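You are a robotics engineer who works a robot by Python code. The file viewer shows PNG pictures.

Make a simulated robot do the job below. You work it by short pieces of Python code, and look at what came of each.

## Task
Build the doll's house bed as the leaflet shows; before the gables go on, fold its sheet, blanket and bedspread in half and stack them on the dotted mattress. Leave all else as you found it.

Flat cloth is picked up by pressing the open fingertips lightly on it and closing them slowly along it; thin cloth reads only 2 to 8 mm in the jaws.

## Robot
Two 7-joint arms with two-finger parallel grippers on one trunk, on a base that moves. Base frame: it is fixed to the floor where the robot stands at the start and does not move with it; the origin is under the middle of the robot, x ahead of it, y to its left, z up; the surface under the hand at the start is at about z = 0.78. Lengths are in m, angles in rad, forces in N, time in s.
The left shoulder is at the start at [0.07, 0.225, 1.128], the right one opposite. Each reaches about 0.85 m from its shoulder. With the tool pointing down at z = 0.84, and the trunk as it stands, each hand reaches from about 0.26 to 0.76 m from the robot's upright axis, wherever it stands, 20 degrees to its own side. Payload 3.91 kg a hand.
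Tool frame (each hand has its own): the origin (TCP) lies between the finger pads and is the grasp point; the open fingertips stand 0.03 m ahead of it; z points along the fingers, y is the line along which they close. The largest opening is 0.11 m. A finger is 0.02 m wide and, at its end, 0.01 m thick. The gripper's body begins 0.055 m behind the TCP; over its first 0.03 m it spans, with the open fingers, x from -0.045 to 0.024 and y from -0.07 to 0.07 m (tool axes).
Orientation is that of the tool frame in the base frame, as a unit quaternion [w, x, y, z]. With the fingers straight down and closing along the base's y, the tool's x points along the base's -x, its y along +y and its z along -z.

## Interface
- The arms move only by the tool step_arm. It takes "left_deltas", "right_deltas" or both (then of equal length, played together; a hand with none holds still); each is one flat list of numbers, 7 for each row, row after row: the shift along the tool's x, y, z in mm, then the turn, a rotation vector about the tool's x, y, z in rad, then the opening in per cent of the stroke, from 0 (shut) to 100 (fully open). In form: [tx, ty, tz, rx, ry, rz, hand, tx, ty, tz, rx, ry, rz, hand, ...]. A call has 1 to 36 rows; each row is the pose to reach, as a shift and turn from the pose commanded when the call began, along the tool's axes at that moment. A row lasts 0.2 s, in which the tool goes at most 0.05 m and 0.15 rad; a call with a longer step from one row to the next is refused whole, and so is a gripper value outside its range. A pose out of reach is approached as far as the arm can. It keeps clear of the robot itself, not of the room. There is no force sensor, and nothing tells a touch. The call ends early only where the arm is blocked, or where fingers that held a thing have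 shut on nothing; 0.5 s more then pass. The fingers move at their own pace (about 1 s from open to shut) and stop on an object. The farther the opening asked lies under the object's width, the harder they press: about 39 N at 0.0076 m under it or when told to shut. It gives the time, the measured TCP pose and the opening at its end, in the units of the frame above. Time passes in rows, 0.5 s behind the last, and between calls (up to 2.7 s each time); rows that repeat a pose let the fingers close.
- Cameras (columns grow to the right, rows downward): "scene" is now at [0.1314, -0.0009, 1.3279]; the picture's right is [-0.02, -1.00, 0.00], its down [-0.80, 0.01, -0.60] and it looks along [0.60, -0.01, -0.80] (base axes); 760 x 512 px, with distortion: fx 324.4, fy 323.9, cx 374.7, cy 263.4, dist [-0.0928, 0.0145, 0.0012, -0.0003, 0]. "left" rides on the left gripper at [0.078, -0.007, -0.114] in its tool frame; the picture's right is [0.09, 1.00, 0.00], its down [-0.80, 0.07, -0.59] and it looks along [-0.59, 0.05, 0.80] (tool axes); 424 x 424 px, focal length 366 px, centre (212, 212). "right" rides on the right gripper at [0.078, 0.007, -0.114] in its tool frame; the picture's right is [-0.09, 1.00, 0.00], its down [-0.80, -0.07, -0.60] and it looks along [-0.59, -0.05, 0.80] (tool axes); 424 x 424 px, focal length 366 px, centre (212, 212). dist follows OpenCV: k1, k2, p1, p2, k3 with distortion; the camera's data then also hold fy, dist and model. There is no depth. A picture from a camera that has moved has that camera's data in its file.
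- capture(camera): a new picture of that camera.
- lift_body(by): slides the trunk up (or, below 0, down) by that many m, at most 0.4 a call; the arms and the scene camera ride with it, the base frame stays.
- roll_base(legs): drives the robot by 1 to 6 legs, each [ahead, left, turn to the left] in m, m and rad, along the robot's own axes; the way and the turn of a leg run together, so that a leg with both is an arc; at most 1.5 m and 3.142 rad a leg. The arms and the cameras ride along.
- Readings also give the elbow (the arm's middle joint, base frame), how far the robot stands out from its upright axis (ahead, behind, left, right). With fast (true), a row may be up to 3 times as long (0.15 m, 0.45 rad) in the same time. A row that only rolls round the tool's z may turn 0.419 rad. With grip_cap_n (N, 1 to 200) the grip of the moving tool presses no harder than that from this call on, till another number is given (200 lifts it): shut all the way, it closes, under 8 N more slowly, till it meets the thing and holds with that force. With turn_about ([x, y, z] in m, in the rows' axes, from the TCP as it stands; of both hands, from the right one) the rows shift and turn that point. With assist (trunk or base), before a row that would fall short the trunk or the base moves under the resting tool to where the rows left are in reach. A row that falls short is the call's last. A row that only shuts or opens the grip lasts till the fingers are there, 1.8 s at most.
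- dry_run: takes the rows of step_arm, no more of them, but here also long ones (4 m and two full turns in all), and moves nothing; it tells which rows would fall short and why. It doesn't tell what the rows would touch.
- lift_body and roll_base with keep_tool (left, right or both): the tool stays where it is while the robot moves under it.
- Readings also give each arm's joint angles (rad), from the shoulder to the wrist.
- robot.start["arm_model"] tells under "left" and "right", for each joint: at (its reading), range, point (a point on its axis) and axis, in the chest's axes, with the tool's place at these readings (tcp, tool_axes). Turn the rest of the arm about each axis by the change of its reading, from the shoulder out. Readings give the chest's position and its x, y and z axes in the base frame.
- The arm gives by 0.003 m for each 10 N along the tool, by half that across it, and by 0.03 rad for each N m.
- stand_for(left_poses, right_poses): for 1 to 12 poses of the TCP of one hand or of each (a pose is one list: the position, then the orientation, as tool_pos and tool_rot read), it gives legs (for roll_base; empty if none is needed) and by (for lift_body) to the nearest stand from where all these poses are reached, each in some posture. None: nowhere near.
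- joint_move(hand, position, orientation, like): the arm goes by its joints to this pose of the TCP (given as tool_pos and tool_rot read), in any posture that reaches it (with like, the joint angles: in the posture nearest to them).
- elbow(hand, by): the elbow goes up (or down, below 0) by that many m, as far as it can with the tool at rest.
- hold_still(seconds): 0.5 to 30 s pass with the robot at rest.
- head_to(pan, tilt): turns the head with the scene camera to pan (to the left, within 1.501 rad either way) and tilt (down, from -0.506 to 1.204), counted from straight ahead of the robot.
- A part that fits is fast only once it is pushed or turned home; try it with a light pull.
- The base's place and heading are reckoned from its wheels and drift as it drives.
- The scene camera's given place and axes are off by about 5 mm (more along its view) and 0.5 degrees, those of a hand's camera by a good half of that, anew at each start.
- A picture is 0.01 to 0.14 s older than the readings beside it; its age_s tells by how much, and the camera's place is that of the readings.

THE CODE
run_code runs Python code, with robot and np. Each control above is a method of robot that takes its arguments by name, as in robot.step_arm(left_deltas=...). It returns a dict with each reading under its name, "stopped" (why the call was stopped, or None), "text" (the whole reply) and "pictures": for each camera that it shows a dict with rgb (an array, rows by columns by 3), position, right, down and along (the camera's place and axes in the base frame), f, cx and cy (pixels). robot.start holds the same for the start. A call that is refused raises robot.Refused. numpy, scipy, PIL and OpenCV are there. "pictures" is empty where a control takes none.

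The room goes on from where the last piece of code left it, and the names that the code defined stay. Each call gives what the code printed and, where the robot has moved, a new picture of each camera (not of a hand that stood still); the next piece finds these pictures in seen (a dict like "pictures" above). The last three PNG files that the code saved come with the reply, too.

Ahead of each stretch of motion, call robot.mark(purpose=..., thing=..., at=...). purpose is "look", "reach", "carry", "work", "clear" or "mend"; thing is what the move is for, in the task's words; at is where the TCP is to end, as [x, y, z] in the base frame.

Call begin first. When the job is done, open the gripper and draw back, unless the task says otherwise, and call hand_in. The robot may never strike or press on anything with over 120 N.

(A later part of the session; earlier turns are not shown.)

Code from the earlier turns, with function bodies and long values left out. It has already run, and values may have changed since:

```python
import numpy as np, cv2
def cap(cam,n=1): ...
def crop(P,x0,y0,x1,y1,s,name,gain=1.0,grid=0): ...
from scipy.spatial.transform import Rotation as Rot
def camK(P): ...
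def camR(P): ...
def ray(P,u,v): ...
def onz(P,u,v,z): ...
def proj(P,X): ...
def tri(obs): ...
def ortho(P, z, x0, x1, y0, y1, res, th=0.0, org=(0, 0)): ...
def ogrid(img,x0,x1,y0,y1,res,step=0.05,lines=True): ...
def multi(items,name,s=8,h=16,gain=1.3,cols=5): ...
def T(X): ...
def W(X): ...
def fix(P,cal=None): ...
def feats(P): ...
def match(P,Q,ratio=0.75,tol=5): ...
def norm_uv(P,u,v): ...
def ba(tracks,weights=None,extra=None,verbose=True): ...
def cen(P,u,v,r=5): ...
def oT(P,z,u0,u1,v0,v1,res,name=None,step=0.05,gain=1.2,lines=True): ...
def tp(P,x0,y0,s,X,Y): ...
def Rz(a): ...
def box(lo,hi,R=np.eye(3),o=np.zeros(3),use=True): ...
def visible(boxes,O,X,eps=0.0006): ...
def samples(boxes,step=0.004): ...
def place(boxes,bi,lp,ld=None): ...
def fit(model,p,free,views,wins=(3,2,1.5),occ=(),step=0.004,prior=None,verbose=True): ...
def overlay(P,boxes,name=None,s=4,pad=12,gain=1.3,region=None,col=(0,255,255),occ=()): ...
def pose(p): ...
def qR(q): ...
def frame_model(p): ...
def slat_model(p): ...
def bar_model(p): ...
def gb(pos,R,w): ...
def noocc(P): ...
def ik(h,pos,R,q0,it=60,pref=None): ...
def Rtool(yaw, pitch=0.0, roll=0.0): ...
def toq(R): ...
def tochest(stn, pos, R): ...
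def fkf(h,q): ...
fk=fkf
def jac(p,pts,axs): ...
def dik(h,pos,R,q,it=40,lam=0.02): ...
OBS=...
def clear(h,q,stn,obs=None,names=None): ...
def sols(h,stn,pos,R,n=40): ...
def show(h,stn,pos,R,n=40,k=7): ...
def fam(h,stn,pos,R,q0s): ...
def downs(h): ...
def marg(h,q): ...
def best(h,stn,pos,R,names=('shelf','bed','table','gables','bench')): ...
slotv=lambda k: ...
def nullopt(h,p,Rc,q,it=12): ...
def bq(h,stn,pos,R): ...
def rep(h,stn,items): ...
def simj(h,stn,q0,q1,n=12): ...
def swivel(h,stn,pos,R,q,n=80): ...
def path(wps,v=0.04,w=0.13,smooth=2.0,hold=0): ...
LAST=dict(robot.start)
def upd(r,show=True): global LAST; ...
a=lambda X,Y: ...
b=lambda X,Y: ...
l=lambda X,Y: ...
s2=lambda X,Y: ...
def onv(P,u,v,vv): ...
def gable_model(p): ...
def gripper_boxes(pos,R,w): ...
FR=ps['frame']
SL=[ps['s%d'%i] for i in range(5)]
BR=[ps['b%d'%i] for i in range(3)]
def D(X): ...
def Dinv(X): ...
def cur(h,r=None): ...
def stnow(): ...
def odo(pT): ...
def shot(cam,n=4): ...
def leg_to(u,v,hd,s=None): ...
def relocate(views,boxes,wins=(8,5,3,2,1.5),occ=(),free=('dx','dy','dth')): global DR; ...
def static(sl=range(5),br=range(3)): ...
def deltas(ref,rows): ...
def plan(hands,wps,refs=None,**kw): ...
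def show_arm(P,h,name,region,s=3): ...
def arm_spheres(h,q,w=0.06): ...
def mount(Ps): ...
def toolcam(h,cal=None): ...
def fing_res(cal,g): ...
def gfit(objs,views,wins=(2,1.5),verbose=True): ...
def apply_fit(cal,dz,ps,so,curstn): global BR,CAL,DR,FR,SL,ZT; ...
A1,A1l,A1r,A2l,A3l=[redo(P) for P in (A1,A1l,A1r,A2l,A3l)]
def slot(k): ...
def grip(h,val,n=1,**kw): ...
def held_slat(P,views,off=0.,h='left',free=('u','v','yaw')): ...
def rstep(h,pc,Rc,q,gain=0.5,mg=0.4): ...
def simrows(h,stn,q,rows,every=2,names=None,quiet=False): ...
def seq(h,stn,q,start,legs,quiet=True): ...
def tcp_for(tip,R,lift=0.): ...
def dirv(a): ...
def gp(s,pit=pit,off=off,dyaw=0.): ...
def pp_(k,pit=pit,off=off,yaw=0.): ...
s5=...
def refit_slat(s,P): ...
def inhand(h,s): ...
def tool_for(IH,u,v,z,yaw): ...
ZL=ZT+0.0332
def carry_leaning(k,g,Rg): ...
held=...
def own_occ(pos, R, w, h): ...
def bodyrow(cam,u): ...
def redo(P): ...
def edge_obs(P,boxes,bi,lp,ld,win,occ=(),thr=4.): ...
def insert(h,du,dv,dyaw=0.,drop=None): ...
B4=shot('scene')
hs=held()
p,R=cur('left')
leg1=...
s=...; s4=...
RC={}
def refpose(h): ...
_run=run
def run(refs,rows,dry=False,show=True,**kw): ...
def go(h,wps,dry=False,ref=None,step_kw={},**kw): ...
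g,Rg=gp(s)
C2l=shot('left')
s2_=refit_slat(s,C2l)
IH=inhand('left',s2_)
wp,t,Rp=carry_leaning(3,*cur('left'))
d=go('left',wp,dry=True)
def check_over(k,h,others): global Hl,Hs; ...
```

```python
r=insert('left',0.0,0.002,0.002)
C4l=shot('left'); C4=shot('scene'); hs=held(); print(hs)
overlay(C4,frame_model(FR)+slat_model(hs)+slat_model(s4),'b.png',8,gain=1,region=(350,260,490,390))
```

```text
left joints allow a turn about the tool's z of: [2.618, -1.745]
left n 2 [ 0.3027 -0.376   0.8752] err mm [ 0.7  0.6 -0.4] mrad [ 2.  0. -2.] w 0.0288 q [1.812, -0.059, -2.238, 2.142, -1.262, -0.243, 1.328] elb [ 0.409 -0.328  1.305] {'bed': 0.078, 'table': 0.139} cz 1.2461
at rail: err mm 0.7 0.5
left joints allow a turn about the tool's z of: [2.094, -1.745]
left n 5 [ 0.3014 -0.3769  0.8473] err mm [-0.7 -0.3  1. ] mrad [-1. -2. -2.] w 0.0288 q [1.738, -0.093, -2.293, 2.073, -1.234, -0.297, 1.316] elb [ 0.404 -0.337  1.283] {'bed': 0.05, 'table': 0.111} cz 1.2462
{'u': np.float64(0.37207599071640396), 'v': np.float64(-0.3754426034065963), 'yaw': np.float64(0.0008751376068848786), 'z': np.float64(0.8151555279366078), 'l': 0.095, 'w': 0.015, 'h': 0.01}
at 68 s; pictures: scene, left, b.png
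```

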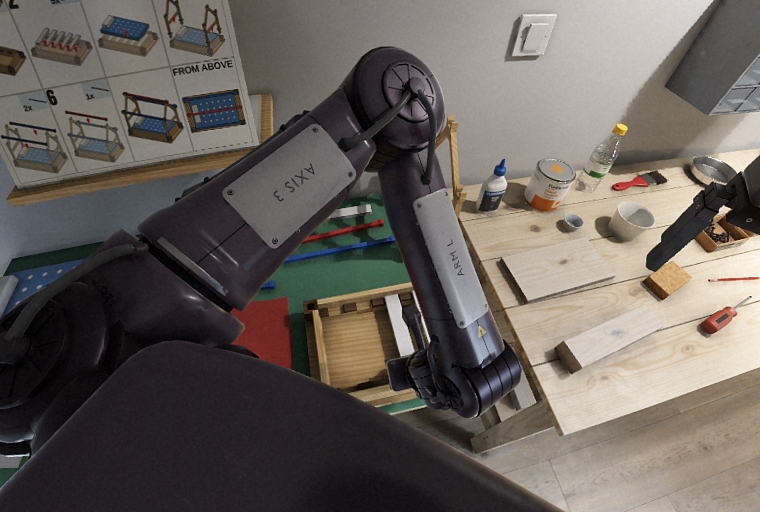

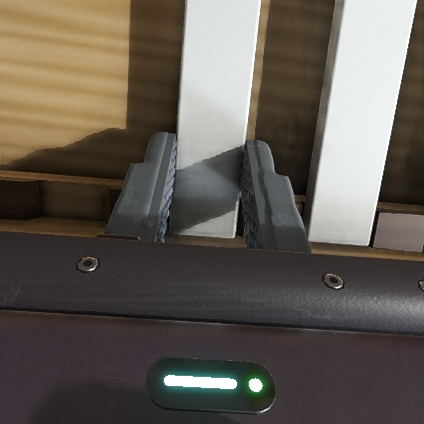

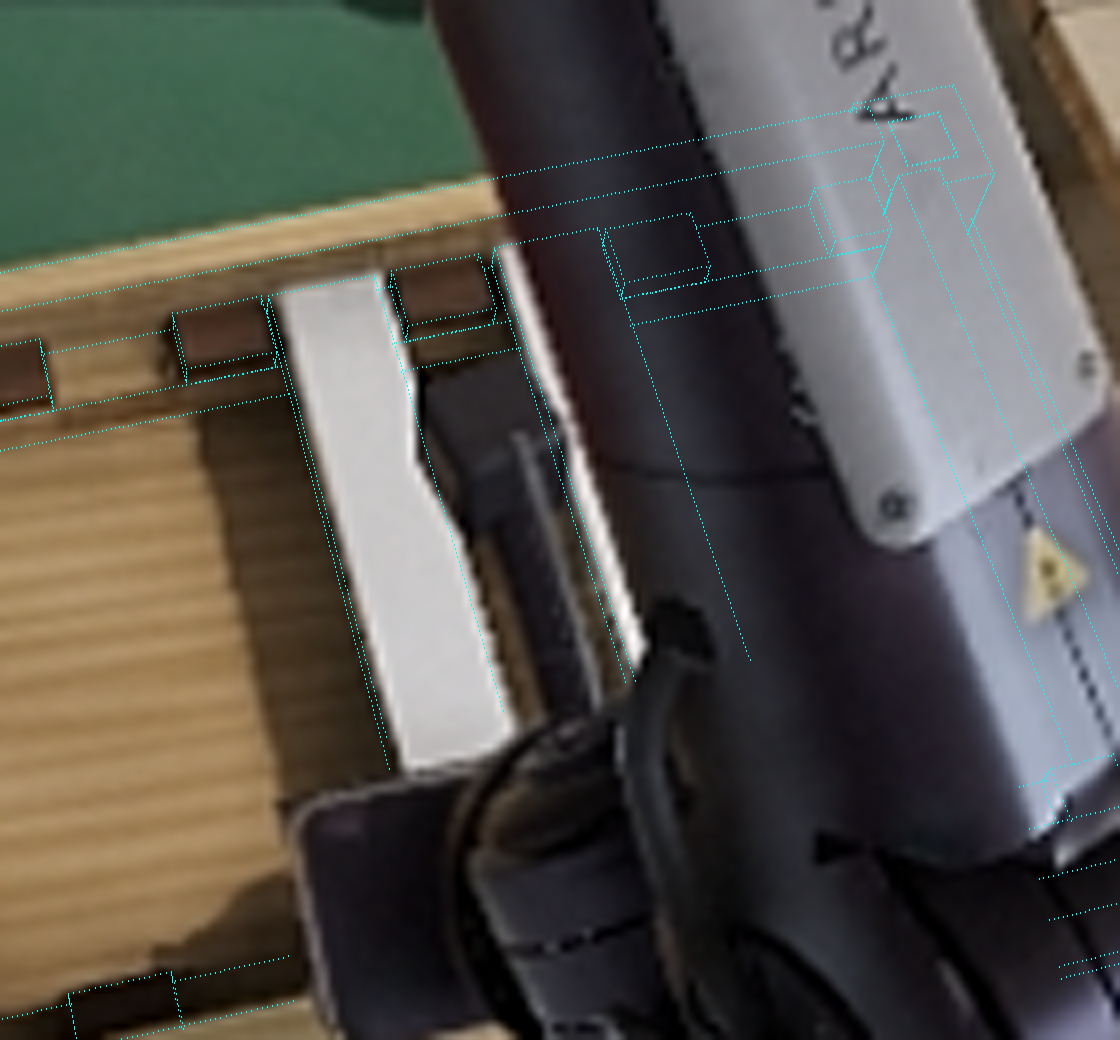

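```python
robot.mark(purpose="clear", thing="slat", at=odo(cur('left')[0]+[0,0,0.12]))
r=grip('left',37)
def ridepose(h,stn,q):
    pc,Rc,_,_=fk(h,q); return Rz(stn[2])@(pc+[0.004,0,0])+[stn[0],stn[1],stn[3]],Rz(stn[2])@Rc
qr=np.array(LAST['right_joint angles'])
def right_legs(k4,k3,cam4=np.pi/2,pit3=0.6,place4=0.,cam3='low'):
    s=SL[3]; R4=Rtool(cam4); g4=np.array([s['u']-0.004,s['v'],ZT+0.0315]); t4=slot(k4)+[0,0,ZT+0.065]; Rp4=Rtool(place4)
    s=SL[2]
    R3,Rp3=(Rtool(-np.pi/2,-pit3),Rtool(0,-pit3)) if cam3=='low' else (Rtool(np.pi/2,pit3),Rtool(np.pi,pit3))
    g3=tcp_for([s['u']-0.004,s['v']-0.05,ZT+0.001],R3); t3=tcp_for(slot(k3)+[0.05,0,ZT+0.0345],Rp3)
    return [[(g4+[-0.17,-0.02,0.12],R4,50),(g4+[-0.02,0,0.035],R4,50),(g4,R4,50)],
      [(g4+[-0.005,0,0.03],R4,0),(g4+[-0.17,0,0.08],R4,0),(t4+[0,0,0.05],Rp4,0),(t4,Rp4,0)],
      [(t4+[0,0,0.05],Rp4,40),(g3+[-0.2,-0.12,0.08],R3,50),(g3+[-0.02,-0.01,0.03],R3,50),(g3,R3,50)],
      [(g3+[-0.005,-0.005,0.025],R3,0),(g3+[-0.16,-0.12,0.07],R3,0),(t3+[0,0,0.05],Rp3,0),(t3,Rp3,0)]]
for stn in ((0.015,-0.05,0.75,1.245),(0.015,-0.05,0.75,1.2),(0.015,-0.22,0.75,1.22)):
  for kw in (dict(k4=2,k3=1,cam4=np.pi/2,place4=0.,cam3='up'),dict(k4=2,k3=1,cam4=np.pi/2,place4=np.pi,cam3='low'),dict(k4=2,k3=1,cam4=-np.pi/2,place4=0,cam3='low')):
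    print(stn,kw); seq('right',stn,qr,ridepose('right',stn,qr),right_legs(**kw))
```

```text
left w 0.0408 [ 0.3018 -0.3772  0.8467]
(0.015, -0.05, 0.75, 1.245) {'k4': 2, 'k3': 1, 'cam4': 1.5707963267948966, 'place4': 0.0, 'cam3': 'up'}
  n 26 end [ 2.97  2.17 -2.57  1.06 -1.34 -0.65  3.  ] maxe 0.136 elb [ 0.06 -0.48 -0.16] {'leaf': -0.045, 'shelf': -0.04, 'leaf2': 0.003}
  n 21 end [ 2.97  2.57 -0.69  0.67 -1.47 -1.89  3.  ] maxe 0.289 elb [ 0.01 -0.4  -0.24] {'gables': -0.034, 'bed': -0.033, 'bench': -0.017}
  n 23 end [ 2.97  2.41 -2.57  1.22 -1.24 -0.2   3.  ] maxe 0.290 elb [ 0.05 -0.43 -0.21] {'bed': -0.034, 'table': -0.026, 'gables': -0.022}
  n 21 end [ 0.93  1.67 -1.62  1.78 -1.31  0.36  2.34] maxe 0.117 elb [ 0.06 -0.53  0.01] {'shelf': 0.008, 'gabtop': 0.029, 'bed': 0.037}
(0.015, -0.05, 0.75, 1.245) {'k4': 2, 'k3': 1, 'cam4': 1.5707963267948966, 'place4': 3.141592653589793, 'cam3': 'low'}
  n 26 end [ 2.97  2.17 -2.57  1.06 -1.34 -0.65  3.  ] maxe 0.136 elb [ 0.06 -0.48 -0.16] {'leaf': -0.045, 'shelf': -0.04, 'leaf2': 0.003}
  n 21 end [ 0.97  2.29 -2.04  2.33 -0.6  -0.25  2.12] maxe 0.091 elb [-0.09 -0.46  0.1 ] {'gabtop': 0.034, 'bed': 0.057, 'gables': 0.069}
  n 23 end [ 0.96  1.04 -1.34  0.6  -0.96  0.65  0.36] maxe 0.000 elb [ 0.21 -0.47 -0.09] {'shelf': 0.0, 'wall': 0.013, 'leaf': 0.059}
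  n 21 end [-0.59  2.   -0.5   1.87 -0.71  0.61 -0.55] maxe 0.000 elb [ 0.14 -0.5   0.09] {'shelf': 0.003, 'wall': 0.016, 'bed': 0.04}
(0.015, -0.05, 0.75, 1.245) {'k4': 2, 'k3': 1, 'cam4': -1.5707963267948966, 'place4': 0, 'cam3': 'low'}
  n 22 end [ 1.09  0.99 -1.62  0.22 -1.2   0.37  0.05] maxe 0.102 elb [ 0.23 -0.47 -0.08] {'shelf': -0.024, 'leaf': 0.01, 'wall': 0.01}
  n 21 end [ 0.59  2.19 -1.86  2.34 -0.36 -0.21 -0.92] maxe 0.000 elb [-0.03 -0.48  0.13] {'wall': 0.012, 'shelf': 0.039, 'bed': 0.057}
  n 23 end [ 1.06  1.11 -1.62  0.73 -0.73  0.74  0.59] maxe 0.000 elb [ 0.2  -0.48 -0.07] {'shelf': 0.002, 'wall': 0.013, 'leaf': 0.059}
  n 21 end [ 0.13  1.71 -0.91  1.81 -1.18  0.43 -0.76] maxe 0.000 elb [ 0.07 -0.52  0.03] {'shelf': 0.003, 'wall': 0.016, 'bed': 0.04}
(0.015, -0.05, 0.75, 1.2) {'k4': 2, 'k3': 1, 'cam4': 1.5707963267948966, 'place4': 0.0, 'cam3': 'up'}
  n 26 end [ 2.97  2.06 -2.57  1.01 -1.47 -0.54  3.  ] maxe 0.157 elb [ 0.06 -0.5  -0.13] {'leaf': -0.046, 'shelf': -0.04, 'leaf2': 0.011}
  n 21 end [ 2.97  2.57 -0.7   0.73 -1.47 -1.89  3.  ] maxe 0.313 elb [ 0.01 -0.4  -0.24] {'gables': -0.034, 'bed': -0.034, 'table': -0.028}
  n 23 end [ 2.97  2.33 -2.57  1.21 -1.29 -0.12  3.  ] maxe 0.316 elb [ 0.05 -0.45 -0.2 ] {'bed': -0.035, 'gables': -0.03, 'table': -0.028}
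  n 21 end [ 0.31  1.82 -1.    1.9  -1.25  0.49  2.4 ] maxe 0.122 elb [ 0.06 -0.52  0.06] {'shelf': 0.01, 'gabtop': 0.023, 'table': 0.036}
(0.015, -0.05, 0.75, 1.2) {'k4': 2, 'k3': 1, 'cam4': 1.5707963267948966, 'place4': 3.141592653589793, 'cam3': 'low'}
  n 26 end [ 2.97  2.06 -2.57  1.01 -1.47 -0.54  3.  ] maxe 0.157 elb [ 0.06 -0.5  -0.13] {'leaf': -0.046, 'shelf': -0.04, 'leaf2': 0.011}
  n 21 end [ 0.83  2.42 -1.85  2.43 -0.64 -0.15  2.17] maxe 0.114 elb [-0.09 -0.44  0.14] {'gabtop': 0.022, 'gables': 0.045, 'bed': 0.057}
  n 23 end [ 0.9   1.1  -1.    0.68 -1.18  0.44  0.24] maxe 0.000 elb [ 0.19 -0.49 -0.08] {'shelf': 0.009, 'wall': 0.013, 'table': 0.061}
  n 21 end [-0.45  2.17 -0.65  1.98 -0.62  0.69 -0.5 ] maxe 0.000 elb [ 0.15 -0.48  0.14] {'shelf': 0.008, 'wall': 0.016, 'bed': 0.04}
(0.015, -0.05, 0.75, 1.2) {'k4': 2, 'k3': 1, 'cam4': -1.5707963267948966, 'place4': 0, 'cam3': 'low'}
  n 21 end [ 1.5   1.21 -2.19  0.7  -1.07  0.48  0.38] maxe 0.393 elb [ 0.19 -0.5  -0.02] {'wall': 0.01, 'shelf': 0.032, 'gables': 0.055}
  n 21 end [ 0.82  2.42 -1.84  2.43 -0.63 -0.15 -0.97] maxe 0.000 elb [-0.09 -0.44  0.14] {'wall': 0.012, 'shelf': 0.032, 'bed': 0.057}
  n 23 end [ 1.17  1.21 -1.62  0.87 -0.83  0.68  0.59] maxe 0.000 elb [ 0.18 -0.5  -0.05] {'shelf': 0.004, 'wall': 0.013, 'table': 0.061}
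  n 21 end [ 0.01  1.9  -0.8   1.93 -1.1   0.55 -0.69] maxe 0.000 elb [ 0.08 -0.51  0.08] {'shelf': 0.004, 'wall': 0.016, 'bed': 0.04}
(0.015, -0.22, 0.75, 1.22) {'k4': 2, 'k3': 1, 'cam4': 1.5707963267948966, 'place4': 0.0, 'cam3': 'up'}
  n 26 end [ 2.97  2.39 -2.47  1.39 -1.47 -0.74  3.  ] maxe 0.183 elb [ 0.05 -0.44 -0.21] {'gabtop': -0.03, 'shelf': -0.022, 'gables': -0.004}
  n 21 end [ 2.97  2.57 -1.08  0.24 -1.47 -1.47  3.  ] maxe 0.416 elb [ 0.02 -0.4  -0.24] {'gables': -0.046, 'bench': -0.046, 'table': -0.034}
  n 23 end [ 2.97  2.57 -2.57  1.47 -1.17 -0.27  3.  ] maxe 0.415 elb [ 0.04 -0.4  -0.24] {'gables': -0.046, 'bench': -0.046, 'table': -0.036}
  n 21 end [ 1.34  1.33 -1.81  1.84 -1.34  0.39  2.78] maxe 0.233 elb [ 0.15 -0.51 -0.02] {'gables': -0.034, 'gabtop': 0.002, 'shelf': 0.02}
(0.015, -0.22, 0.75, 1.22) {'k4': 2, 'k3': 1, 'cam4': 1.5707963267948966, 'place4': 3.141592653589793, 'cam3': 'low'}
  n 26 end [ 2.97  2.39 -2.47  1.39 -1.47 -0.74  3.  ] maxe 0.183 elb [ 0.05 -0.44 -0.21] {'gabtop': -0.03, 'shelf': -0.022, 'gables': -0.004}
  n 21 end [ 1.8   1.83 -2.38  2.5  -1.25 -0.5   2.93] maxe 0.184 elb [ 0.01 -0.52 -0.03] {'gabtop': -0.032, 'gables': -0.01, 'table': 0.055}
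  n 23 end [ 1.4   0.86 -2.14  0.83 -0.36  0.68  1.18] maxe 0.020 elb [ 0.27 -0.44 -0.04] {'wall': 0.013, 'shelf': 0.021, 'table': 0.061}
  n 21 end [ 1.69  1.29 -2.23  1.86 -1.22  0.46 -0.32] maxe 0.000 elb [ 0.16 -0.51  0.  ] {'wall': 0.016, 'shelf': 0.022, 'bed': 0.04}
(0.015, -0.22, 0.75, 1.22) {'k4': 2, 'k3': 1, 'cam4': -1.5707963267948966, 'place4': 0, 'cam3': 'low'}
  n 18 end [ 1.5   0.95 -2.18  0.8  -1.04  0.41  0.72] maxe 0.021 elb [ 0.25 -0.46 -0.02] {'shelf': 0.004, 'wall': 0.01, 'gabtop': 0.046}
  n 21 end [ 1.78  1.83 -2.36  2.5  -1.24 -0.49 -0.21] maxe 0.015 elb [ 0.01 -0.52 -0.03] {'wall': 0.012, 'shelf': 0.04, 'bed': 0.057}
  n 23 end [ 1.4   0.86 -2.14  0.83 -0.36  0.68  1.17] maxe 0.014 elb [ 0.27 -0.44 -0.04] {'wall': 0.013, 'shelf': 0.021, 'table': 0.061}
  n 21 end [ 1.69  1.29 -2.23  1.86 -1.22  0.46 -0.32] maxe 0.000 elb [ 0.16 -0.51  0.  ] {'wall': 0.016, 'shelf': 0.022, 'bed': 0.04}
at 69 s; pictures: scene, left
```

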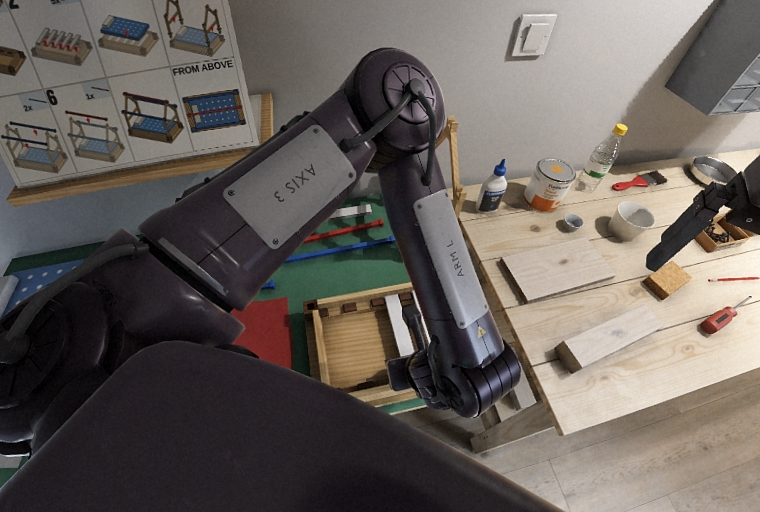

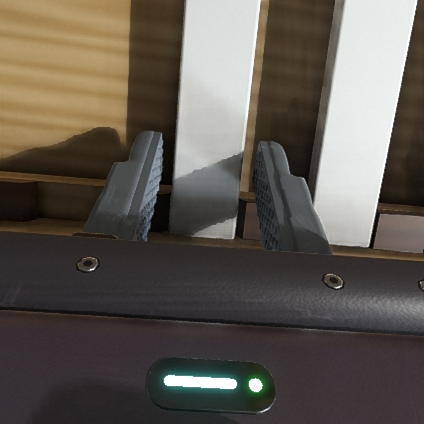

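```python
for P,uvs in ((A2l,[(200,109.5),(300,97),(400,84)]),(A1l,[(280,177),(350,145),(420,113)])):
    for uv in uvs:
        col=P['rgb'][int(uv[1])-12:int(uv[1])+12,int(uv[0])].astype(float); gch=col[:,1]-0.5*(col[:,0]+col[:,2]); j=np.argmin(np.diff(gch)); print(T(onz(P,uv[0],int(uv[1])-12+j+0.5,ZT)))
R4=Rtool(SL[3]['yaw']-np.pi); R3=Rtool(SL[2]['yaw']-np.pi,-0.6)
def right_legs(start):
    s=SL[3]; g4=np.array([s['u']-0.004,s['v']-0.04,ZT+0.0315]); t4=slot(1)+[0.04,0,ZT+0.065]; Rp4=Rtool(0)
    s=SL[2]; Rp3=Rtool(0,-0.6)
    g3=tcp_for([s['u']-0.004,s['v']-0.052,ZT+0.001],R3); t3=tcp_for(slot(2)+[0.052,0,ZT+0.0345],Rp3)
    return [[(np.array([0.52,-0.30,0.93]),R4,50),(g4+[-0.09,0.005,0.05],R4,50),(g4+[-0.01,0,0.03],R4,50),(g4,R4,50)],
      [(g4+[-0.005,0,0.03],R4,0),(g4+[-0.17,0.02,0.07],R4,0),(t4+[0.04,-0.01,0.055],Rtool(-0.3),0),(t4+[0,0,0.05],Rp4,0),(t4,Rp4,0)],
      [(t4+[0,0,0.05],Rp4,40),(g3+[-0.22,-0.08,0.07],Rtool(-1.3,-0.45),50),(g3+[-0.09,-0.02,0.04],R3,50),(g3+[-0.01,-0.012,0.025],R3,50),(g3,R3,50)],
      [(g3+[-0.005,-0.008,0.022],R3,0),(g3+[-0.10,-0.05,0.04],R3,0),(g3+[-0.21,-0.12,0.075],Rtool(-1.2,-0.6),0),(t3+[0,0,0.05],Rp3,0),(t3,Rp3,0)]]
for stn in ((0.015,-0.22,0.75,1.245),(0.015,-0.18,0.75,1.22),(0.015,-0.18,0.75,1.19),(0.015,-0.22,0.75,1.20),(0.015,-0.20,0.9,1.22)):
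    print(stn); seq('right',stn,qr,ridepose('right',stn,qr),right_legs(None))
```

```text
[ 0.8338 -0.4199  0.7808]
[ 0.8354 -0.312   0.7808]
[ 0.8348 -0.2253  0.7808]
[ 0.8362 -0.3983  0.7808]
[ 0.8707 -0.2804  0.7808]
[ 0.8772 -0.1632  0.7808]
(0.015, -0.22, 0.75, 1.245)
  n 20 end [ 1.41  0.99 -2.17  0.75 -0.97  0.44  0.67] maxe 0.013 elb [ 0.24 -0.47 -0.04] {'wall': 0.01, 'gables': 0.019, 'gabtop': 0.021}
  n 21 end [ 1.57  1.41 -2.19  2.3  -1.09 -0.39 -0.02] maxe 0.000 elb [ 0.13 -0.52 -0.01] {'wall': 0.012, 'gables': 0.02, 'gabtop': 0.023}
  n 21 end [ 1.31  0.82 -2.1   0.75 -0.33  0.69  1.17] maxe 0.000 elb [ 0.27 -0.43 -0.06] {'wall': 0.013, 'shelf': 0.022, 'table': 0.061}
  n 20 end [ 1.6   1.43 -2.21  1.83 -1.25  0.39 -0.51] maxe 0.000 elb [ 0.12 -0.52 -0.01] {'wall': 0.017, 'shelf': 0.025, 'bed': 0.04}
(0.015, -0.18, 0.75, 1.22)
  n 20 end [ 1.18  1.1  -1.52  0.65 -1.25  0.13  0.32] maxe 0.052 elb [ 0.21 -0.48 -0.06] {'wall': 0.01, 'gables': 0.019, 'gabtop': 0.021}
  n 21 end [ 0.71  1.65 -1.27  2.4  -1.13 -0.36 -0.14] maxe 0.000 elb [ 0.07 -0.53  0.01] {'wall': 0.012, 'gables': 0.019, 'gabtop': 0.023}
  n 21 end [ 1.05  0.9  -1.25  0.67 -0.99  0.41  0.5 ] maxe 0.000 elb [ 0.25 -0.45 -0.09] {'wall': 0.013, 'shelf': 0.018, 'table': 0.061}
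  n 20 end [-0.02  1.61 -0.53  1.87 -1.36  0.38 -0.61] maxe 0.000 elb [ 0.08 -0.53  0.  ] {'wall': 0.017, 'shelf': 0.02, 'bed': 0.04}
(0.015, -0.18, 0.75, 1.19)
  n 19 end [ 1.17  1.14 -1.35  0.69 -1.35  0.    0.28] maxe 0.070 elb [ 0.2  -0.49 -0.05] {'wall': 0.01, 'gables': 0.019, 'gabtop': 0.021}
  n 21 end [ 1.    1.69 -1.43  2.46 -1.24 -0.28 -0.09] maxe 0.001 elb [ 0.05 -0.53  0.01] {'wall': 0.012, 'gables': 0.019, 'gabtop': 0.023}
  n 21 end [ 1.12  0.98 -1.32  0.8  -0.98  0.42  0.6 ] maxe 0.000 elb [ 0.23 -0.46 -0.07] {'wall': 0.013, 'shelf': 0.017, 'table': 0.061}
  n 20 end [-0.16  1.78 -0.43  1.96 -1.25  0.51 -0.55] maxe 0.000 elb [ 0.09 -0.52  0.05] {'wall': 0.017, 'shelf': 0.02, 'bed': 0.04}
(0.015, -0.22, 0.75, 1.2)
  n 19 end [ 1.39  1.08 -1.84  0.77 -1.21  0.23  0.5 ] maxe 0.035 elb [ 0.22 -0.48 -0.03] {'wall': 0.01, 'gables': 0.019, 'gabtop': 0.021}
  n 21 end [ 1.49  1.49 -1.91  2.4  -1.28 -0.31  0.05] maxe 0.000 elb [ 0.11 -0.52 -0.01] {'wall': 0.012, 'gables': 0.019, 'gabtop': 0.023}
  n 21 end [ 1.38  0.91 -1.95  0.87 -0.57  0.62  1.02] maxe 0.000 elb [ 0.26 -0.45 -0.04] {'wall': 0.013, 'shelf': 0.019, 'table': 0.061}
  n 20 end [-0.64  1.89 -0.02  1.96 -1.07  0.56 -0.39] maxe 0.000 elb [ 0.14 -0.51  0.06] {'wall': 0.017, 'shelf': 0.022, 'bed': 0.04}
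(0.015, -0.2, 0.9, 1.22)
  n 21 end [ 0.89  1.32 -1.22  0.8  -1.24  0.1   0.37] maxe 0.085 elb [ 0.14 -0.51 -0.05] {'wall': 0.01, 'gables': 0.019, 'gabtop': 0.021}
  n 21 end [ 1.29  1.83 -1.9   2.44 -1.11 -0.39 -0.17] maxe 0.001 elb [ 0.01 -0.52  0.01] {'wall': 0.012, 'gables': 0.02, 'gabtop': 0.023}
  n 21 end [ 1.21  1.19 -1.78  0.98 -0.56  0.58  0.94] maxe 0.000 elb [ 0.19 -0.5  -0.05] {'wall': 0.013, 'shelf': 0.018, 'table': 0.061}
  n 20 end [ 0.54  1.79 -1.25  1.96 -1.15  0.46 -0.55] maxe 0.000 elb [ 0.05 -0.52  0.04] {'wall': 0.017, 'shelf': 0.02, 'bed': 0.04}
at 69 s; pictures: none, as the robot has not moved
```

```python
OBS['wall']=([0.835,-2,0],[1.2,2,2])
p,R=cur('left')
wp=[(p+[0,0,0.05],R,45),(np.array([0.43,-0.34,1.0]),Rtool(-0.45,0.1),60)]
seq('left',stnow(),np.array(LAST['left_joint angles']),cur('left'),[wp]); d=go('left',wp,dry=True); print(d)
robot.mark(purpose="clear", thing="slat", at=odo(wp[-1][0]))
r=go('left',wp)
robot.mark(purpose="reach", thing="slats at the wall", at=odo([0.43,-0.06,1.225]))
lg=leg_to(0.013,-0.22,0.76); print(lg)
r=upd(robot.roll_base(legs=[lg])); RC.clear()
r=upd(robot.head_to(pan=-0.72,tilt=0.9),False)
E1=shot('scene'); E1r=shot('right'); E1l=shot('left')
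s3_=dict(s5,v=slot(3)[1])
def static2(sl,br=range(3)): return frame_model(FR)+sum([slat_model(s) for s in sl],[])+sum([bar_model(BR[i]) for i in br],[])
E1,E1r=relocate([E1,E1r],static2([SL[2],SL[3],s4,s5]),wins=(12,8,5,3,2,1.5))
print(stnow())
overlay(E1,static2([SL[2],SL[3],s3_,s4,s5]),'a.png',5); overlay(E1r,static2([SL[2],SL[3],s4,s5]),'b.png',3)
```

```text
n 8 end [ 2.22  0.82 -2.26  2.26 -1.17  0.12  0.07] maxe 0.000 elb [0.25 0.43 0.12] {'bed': 0.057, 'table': 0.118, 'leaf': 0.135}
every row is in reach
left joints allow a turn about the tool's z of: [3.142, -2.967]
left n 8 [ 0.43   -0.3395  0.9995] err mm [-0.   0.5 -0.5] mrad [ 0. -3.  0.] w 0.0656 q [2.238, 0.813, -2.258, 2.281, -1.169, 0.12, 0.091] elb [ 0.491 -0.073  1.37 ] {'leaf': 0.137, 'leaf2': 0.138} cz 1.2454
[-0.0007370157552497211, -0.0013856597545655464, 1.5150594251609295]
left [0.1591 0.189  0.9997] z [ 0.05   0.09  -0.995] x [0.49  0.866 0.103] w 0.0656 q [2.239, 0.815, -2.257, 2.283, -1.169, 0.12, 0.093]
right [ 0.4268 -0.0595  1.2258] z [ 0.001 -0.004 -1.   ] x [-0.731 -0.683  0.002] w 0.11 q [2.784, 0.532, -2.269, 1.936, -1.307, 0.932, 2.724]
stn [ 0.0123 -0.2185  0.7516  1.2454] t 74.6
{'dx': 0.0007, 'dy': 0.0071, 'dth': 0.0144} n [868, 349] med 0.18
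DR [ 0.0017 -0.0008 -0.0064]
(np.float64(0.011730515273438963), np.float64(-0.219320142623896), np.float64(0.7360039049441817), np.float64(1.2454))
at 76 s; pictures: scene, right, left, a.png, b.png
```

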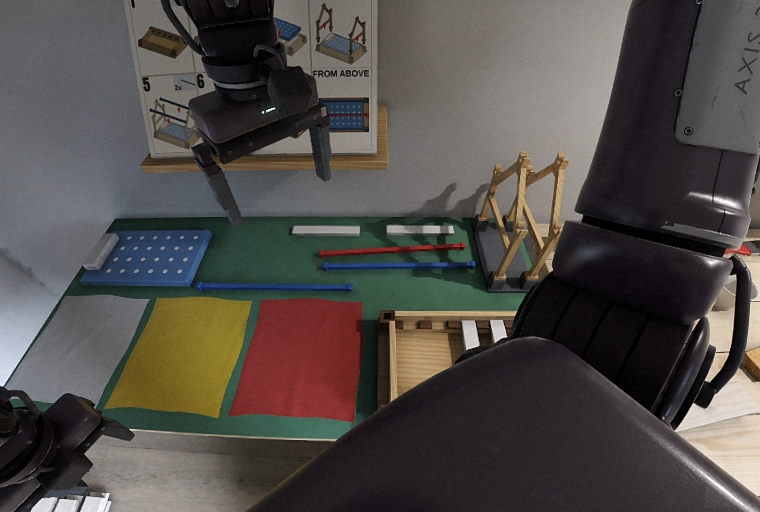

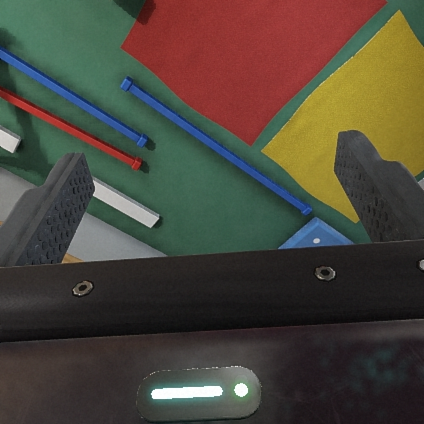

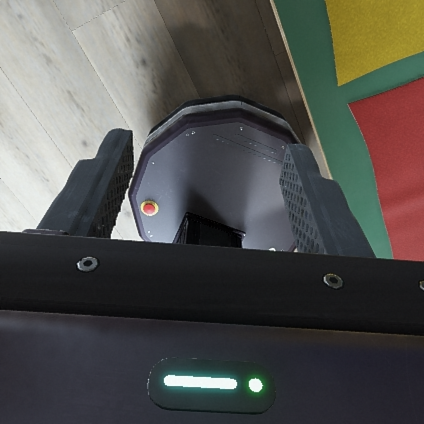

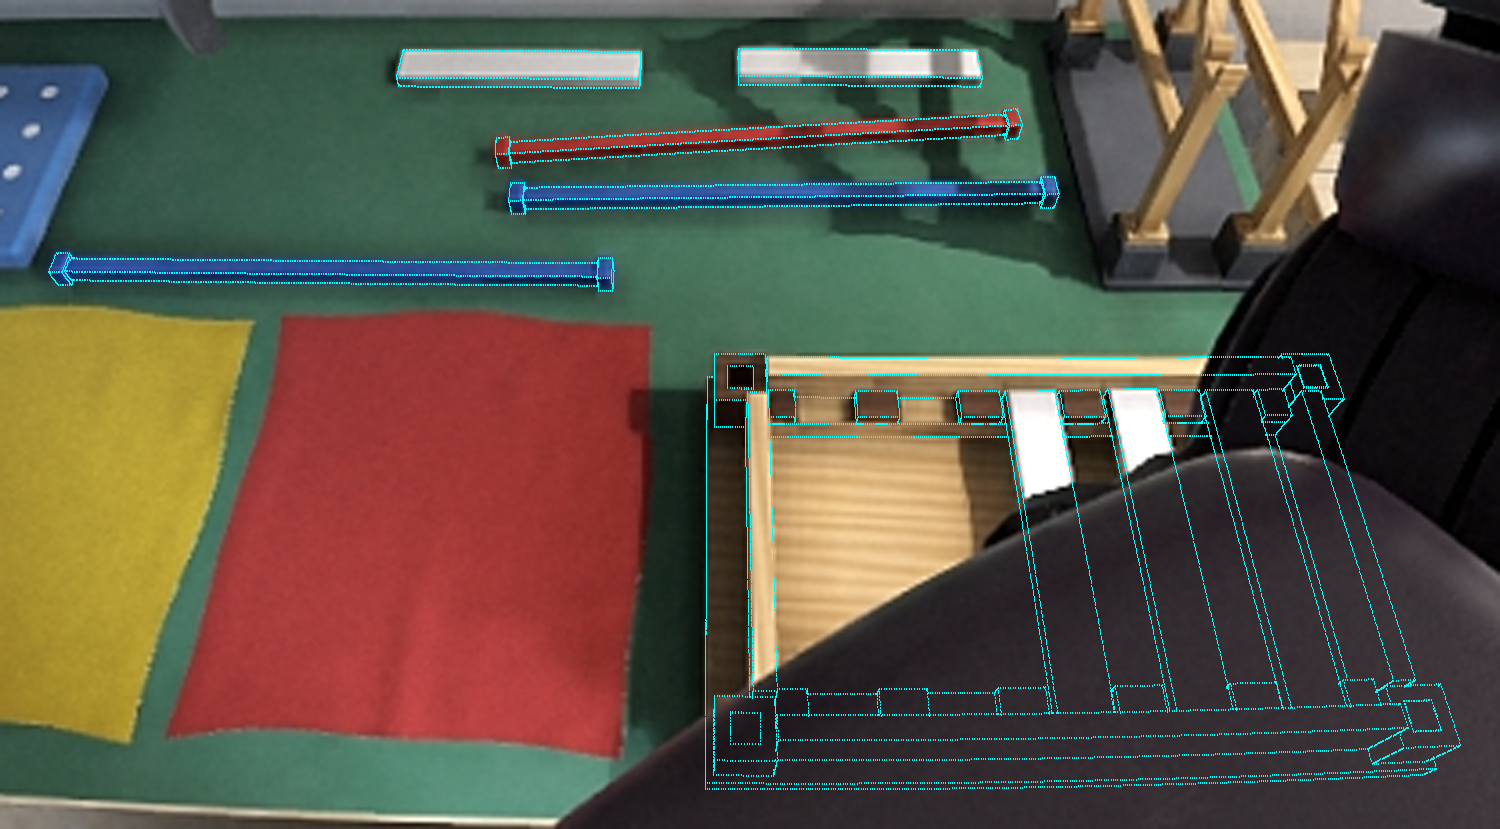

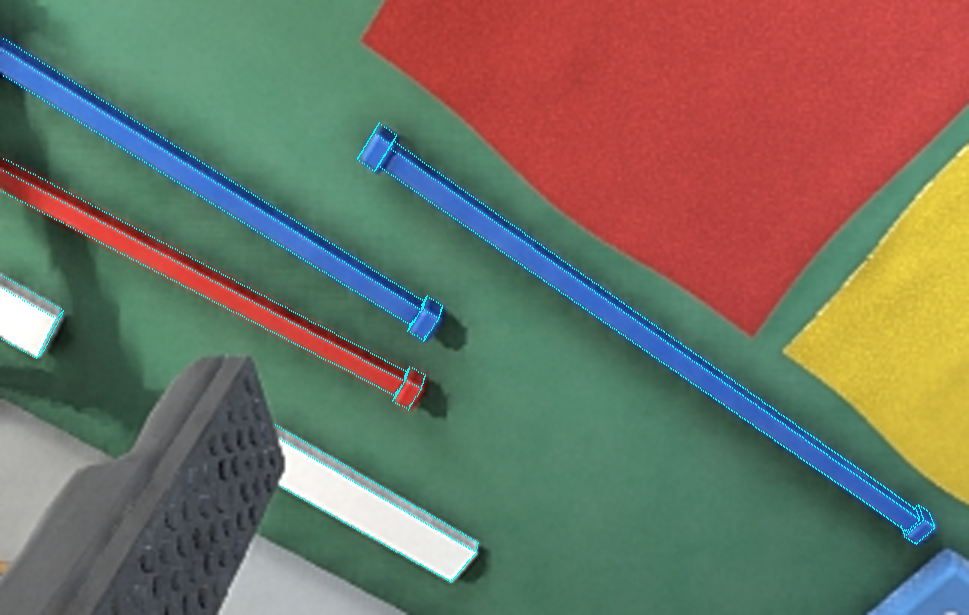

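```python
print('floor things',T(onz(E1,108,495,0.0)),T(onz(E1,108,495,0.2)),T(onz(E1,45,495,0.0)))
for uv in ((187,212),(244,234),(175,240)): print('column',Rz(-stnow()[2])@(T(onz(E1l,*uv,0.3))-[stnow()[0],stnow()[1],0]))
legs=right_legs(None)
legs[0][0]=(np.array([0.53,-0.29,0.94]),R4,50)
seq('right',stnow(),np.array(LAST['right_joint angles']),cur('right'),legs[:1],quiet=False)
print(go('right',legs[0],dry=True))
```

```text
floor things [0.1173 0.8629 0.    ] [0.119  0.7188 0.2   ] [0.0976 1.1297 0.    ]
column [-0.0298  0.094   0.3   ]
column [-0.0323 -0.073   0.3   ]
column [-0.1259  0.0913  0.3   ]
0 [ 0.432 -0.073  1.217] [ 2.76  0.56 -2.27  1.95 -1.31  0.9   2.69] e0.000 [ 0.18 -0.37  0.24] {'leaf': 0.157, 'shelf': 0.165}
2 [ 0.45  -0.113  1.166] [ 2.72  0.74 -2.32  2.09 -1.32  0.73  2.53] e0.000 [ 0.17 -0.42  0.21] {'shelf': 0.117, 'leaf': 0.131}
4 [ 0.471 -0.16   1.107] [ 2.64  0.97 -2.37  2.2  -1.39  0.52  2.26] e0.000 [ 0.17 -0.47  0.15] {'shelf': 0.074, 'leaf': 0.11}
6 [ 0.492 -0.206  1.047] [ 2.53  1.22 -2.41  2.22 -1.47  0.28  1.94] e0.000 [ 0.14 -0.5   0.09] {'shelf': 0.053, 'leaf': 0.1}
8 [ 0.513 -0.253  0.988] [ 2.52  1.42 -2.57  2.18 -1.47  0.07  1.57] e0.002 [ 0.11 -0.52  0.03] {'shelf': 0.054, 'leaf': 0.11}
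9 [ 0.525 -0.275  0.959] [ 2.46  1.53 -2.57  2.12 -1.47 -0.03  1.37] e0.002 [ 0.09 -0.52  0.01] {'shelf': 0.074, 'leaf': 0.106}
10 [ 0.546 -0.293  0.934] [ 2.17  1.58 -2.33  2.03 -1.43 -0.08  1.2 ] e0.000 [ 0.08 -0.53 -0.  ] {'shelf': 0.072, 'gables': 0.094}
12 [ 0.611 -0.315  0.898] [ 1.92  1.49 -2.23  1.75 -1.27 -0.02  0.98] e0.000 [ 0.11 -0.52  0.  ] {'gables': 0.052, 'gabtop': 0.057}
14 [ 0.679 -0.334  0.866] [ 1.75  1.33 -2.2   1.41 -1.13  0.11  0.82] e0.000 [ 0.15 -0.51  0.  ] {'gables': 0.027, 'gabtop': 0.027}
16 [ 0.749 -0.341  0.839] [ 1.55  1.09 -2.18  0.95 -1.03  0.34  0.7 ] e0.000 [ 0.22 -0.48 -0.01] {'gables': 0.02, 'gabtop': 0.021}
18 [ 0.771 -0.342  0.812] [ 1.4   0.94 -2.17  0.69 -0.97  0.47  0.67] e0.000 [ 0.25 -0.46 -0.04] {'wall': 0.007, 'gables': 0.019}
right hand would fall short: row 9, 10 (row 9: joint 3, 5 at its end (1 is at the shoulder); short by 0.02 m and 0.035 rad; another posture of the arm reaches the last pose; with assist the robot looks for a place from which the rows are in reach)
at 76 s; pictures: scene
```

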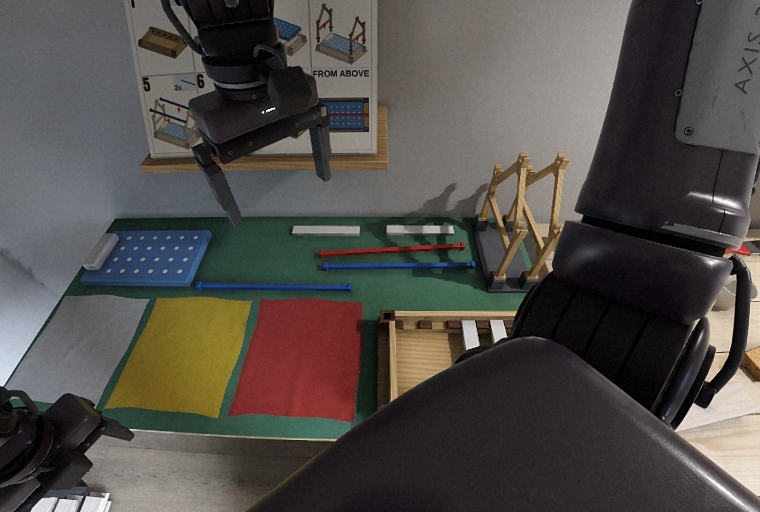

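```python
g4=legs[0][-1][0]
def lean(R,a): return Rot.from_rotvec([0,-a,0]).as_matrix()@R   # fingers swing toward +u
leg=[(np.array([0.50,-0.16,0.96]),lean(Rtool(-1.9),0.15),60),(np.array([0.60,-0.30,0.885]),lean(R4,0.1),50),(g4+[-0.08,0.004,0.045],R4,50),(g4+[-0.008,0,0.028],R4,50)]
seq('right',stnow(),np.array(LAST['right_joint angles']),cur('right'),[leg],quiet=False)
d=go('right',leg,dry=True); print(d)
if 'every row' in d:
    robot.mark(purpose="reach", thing="slat", at=odo(g4))
    r=go('right',leg)
    F1r=shot('right'); F1=shot('scene')
    s=refit_slat(SL[3],F1r); print(SL[3])
    overlay(F1r,slat_model(s)+bar_model(BR[2]),'a.png',3,gain=1,region=(0,0,424,270))
```

```text
0 [ 0.431 -0.07   1.216] [ 2.75  0.55 -2.27  1.95 -1.3   0.89  2.71] e0.000 [ 0.18 -0.37  0.24] {'leaf': 0.157, 'shelf': 0.165}
2 [ 0.448 -0.092  1.155] [ 2.66  0.67 -2.3   2.08 -1.27  0.69  2.64] e0.000 [ 0.19 -0.4   0.21] {'shelf': 0.117, 'leaf': 0.136}
4 [ 0.467 -0.116  1.085] [ 2.54  0.78 -2.35  2.17 -1.24  0.44  2.5 ] e0.000 [ 0.2  -0.43  0.18] {'shelf': 0.083, 'leaf': 0.121}
6 [ 0.485 -0.141  1.014] [ 2.33  0.92 -2.36  2.2  -1.25  0.16  2.31] e0.000 [ 0.22 -0.46  0.12] {'shelf': 0.068, 'leaf': 0.125}
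8 [ 0.51  -0.175  0.955] [ 2.12  1.1  -2.32  2.15 -1.25 -0.08  2.  ] e0.000 [ 0.2  -0.49  0.07] {'shelf': 0.073, 'leaf': 0.123}
10 [ 0.55  -0.23   0.922] [ 1.99  1.35 -2.26  2.05 -1.26 -0.17  1.57] e0.000 [ 0.15 -0.51  0.02] {'shelf': 0.043, 'leaf': 0.084}
12 [ 0.593 -0.286  0.892] [ 1.88  1.48 -2.21  1.89 -1.2  -0.17  1.15] e0.000 [ 0.11 -0.52  0.  ] {'shelf': 0.055, 'gables': 0.077}
14 [ 0.654 -0.322  0.869] [ 1.77  1.4  -2.19  1.57 -1.13  0.    0.9 ] e0.000 [ 0.13 -0.52  0.  ] {'gables': 0.039, 'gabtop': 0.039}
16 [ 0.725 -0.339  0.849] [ 1.62  1.18 -2.18  1.13 -1.06  0.25  0.74] e0.000 [ 0.19 -0.5  -0.  ] {'gables': 0.022, 'gabtop': 0.022}
18 [ 0.763 -0.342  0.84 ] [ 1.51  1.03 -2.17  0.84 -1.04  0.39  0.66] e0.000 [ 0.23 -0.47 -0.02] {'wall': 0.015, 'gables': 0.019}
every row is in reach
right joints allow a turn about the tool's z of: [2.618, -3.84]
right n 19 [ 0.7624 -0.3428  0.8415] err mm [-0.5 -1.2  1.2] mrad [ 2. -3.  1.] w 0.056 q [1.527, 1.068, -2.145, 0.885, -1.052, 0.354, 0.656] elb [ 0.503 -0.422  1.228] {'gables': 0.016, 'wall': 0.017} cz 1.2457
{'u': 0.7731, 'v': -0.3009, 'yaw': 1.5684} n [102] med 0.19
{'u': np.float64(0.7748774125623639), 'v': np.float64(-0.30158970866510704), 'yaw': np.float64(1.5690594954125094), 'z': np.float64(0.7808225069590854), 'l': 0.095, 'w': 0.015, 'h': 0.01}
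at 81 s; pictures: scene, right, a.png
```

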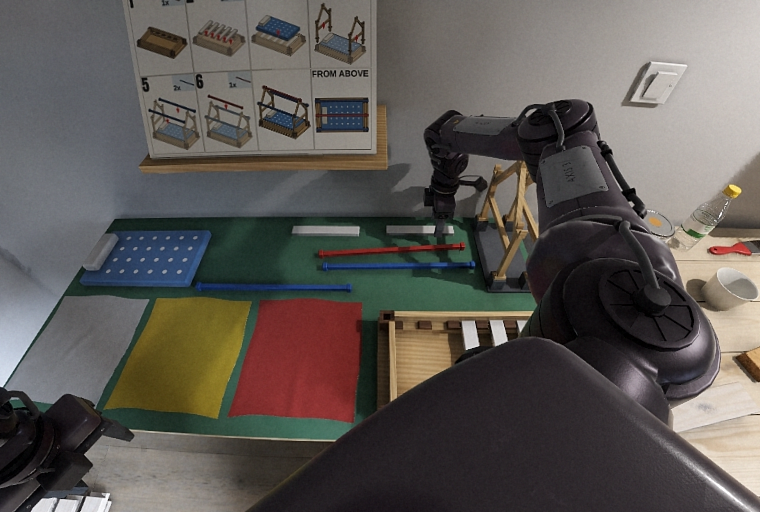

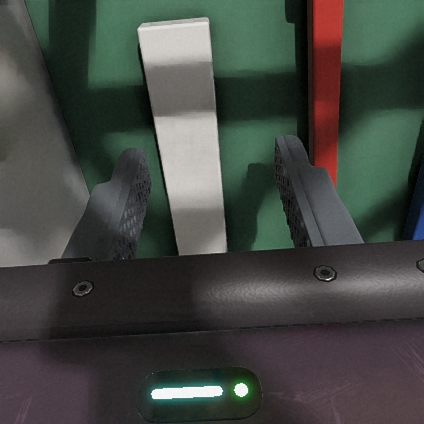

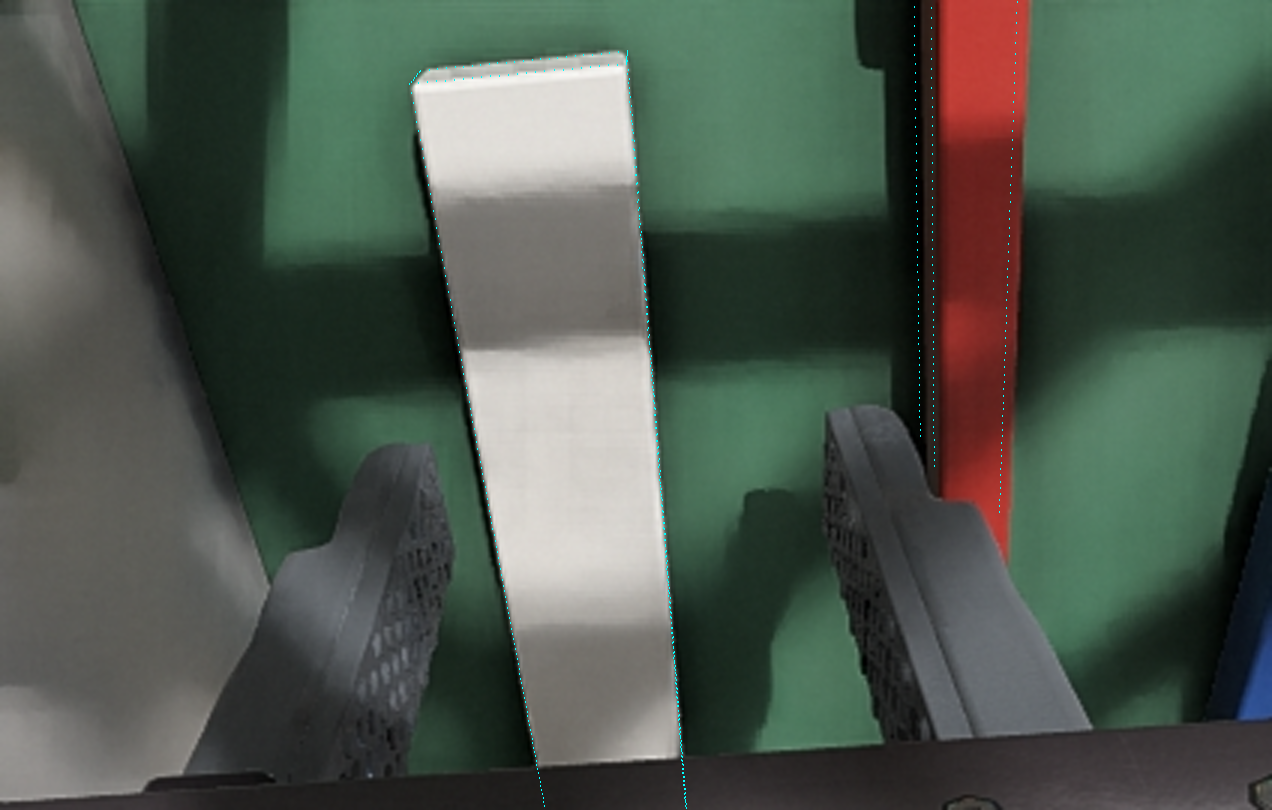

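```python
g4=np.array([s['u']-0.005,-0.343,ZT+0.0318]); R4=Rtool(s['yaw']-np.pi)
r=go('right',[(g4+[0,0,0.014],R4,50,{'v':0.02}),(g4,R4,50,{'v':0.012})],smooth=1.5)
robot.mark(purpose="carry", thing="slat", at=odo(slot(1)+[0.042,0,0.846]))
r=grip('right',0)
F2r=shot('right'); p,R=cur('right')
s2_=fit(slat_model,dict(s,u=p[0],yaw=s['yaw']-np.pi),['u','v','yaw'],[F2r],wins=(6,3,2),step=0.002)
IH=inhand('right',s2_); print(IH[0])
overlay(F2r,slat_model(s2_),'c.png',3,gain=1,region=(0,0,424,270))
t,Rp=tool_for(IH,*slot(1)[:2],ZL,FR['yaw'])
wp=[(p+[-0.006,0.002,0.03],R,0),(p+[-0.17,0.025,0.075],R,0),(t+[0.06,-0.02,0.055],Rtool(-0.55),0),(t+[0.003,0,0.048],Rp,0),(t+[0,0,0.034],Rp,0,{'v':0.02})]
seq('right',stnow(),np.array(LAST['right_joint angles']),cur('right'),[wp]); d=go('right',wp,dry=True); print(d)
if 'every row' in d:
    r=go('right',wp); check_over(1,'right',[s5,s4,s3_])
```

```text
right joints allow a turn about the tool's z of: [2.793, -3.84]
right n 4 [ 0.7678 -0.3424  0.8127] err mm [-0.2  0.6  0.1] mrad [ 1. -2.  1.] w 0.056 q [1.421, 0.995, -2.14, 0.766, -0.984, 0.414, 0.661] elb [ 0.507 -0.402  1.209] {'wall': 0.011, 'gables': 0.016} cz 1.2457
right w 0.0288 [ 0.7679 -0.343   0.8124]
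{'u': 0.7673, 'v': -0.3013, 'yaw': -1.5787} n [77] med 0.2
[-0.0417  0.0007  0.0317]
  n 20 end [ 1.72  1.42 -2.2   2.36 -1.21 -0.31  0.03] maxe 0.000 elb [ 0.13 -0.52 -0.  ] {'wall': 0.013, 'gables': 0.018, 'gabtop': 0.022}
every row is in reach
right joints allow a turn about the tool's z of: [2.967, -2.967]
right n 20 [ 0.4146 -0.2513  0.8794] err mm [-0.3  1.3 -0.2] mrad [-2.  1. -4.] w 0.0288 q [1.634, 1.438, -2.098, 2.363, -1.229, -0.316, 0.031] elb [ 0.456 -0.52   1.239] {'bed': 0.092, 'shelf': 0.136} cz 1.2456
kin -0.0003 0.0014 -0.0056 0.8479
right slat-slot 0.0016 0.0015 yaw -0.0069 frame 0.3709 -0.3772
scene slat-slot -0.0001 0.0009 yaw -0.0147 frame 0.3728 -0.3772
at 89 s; pictures: scene, right, c.png, a.png, b.png
```

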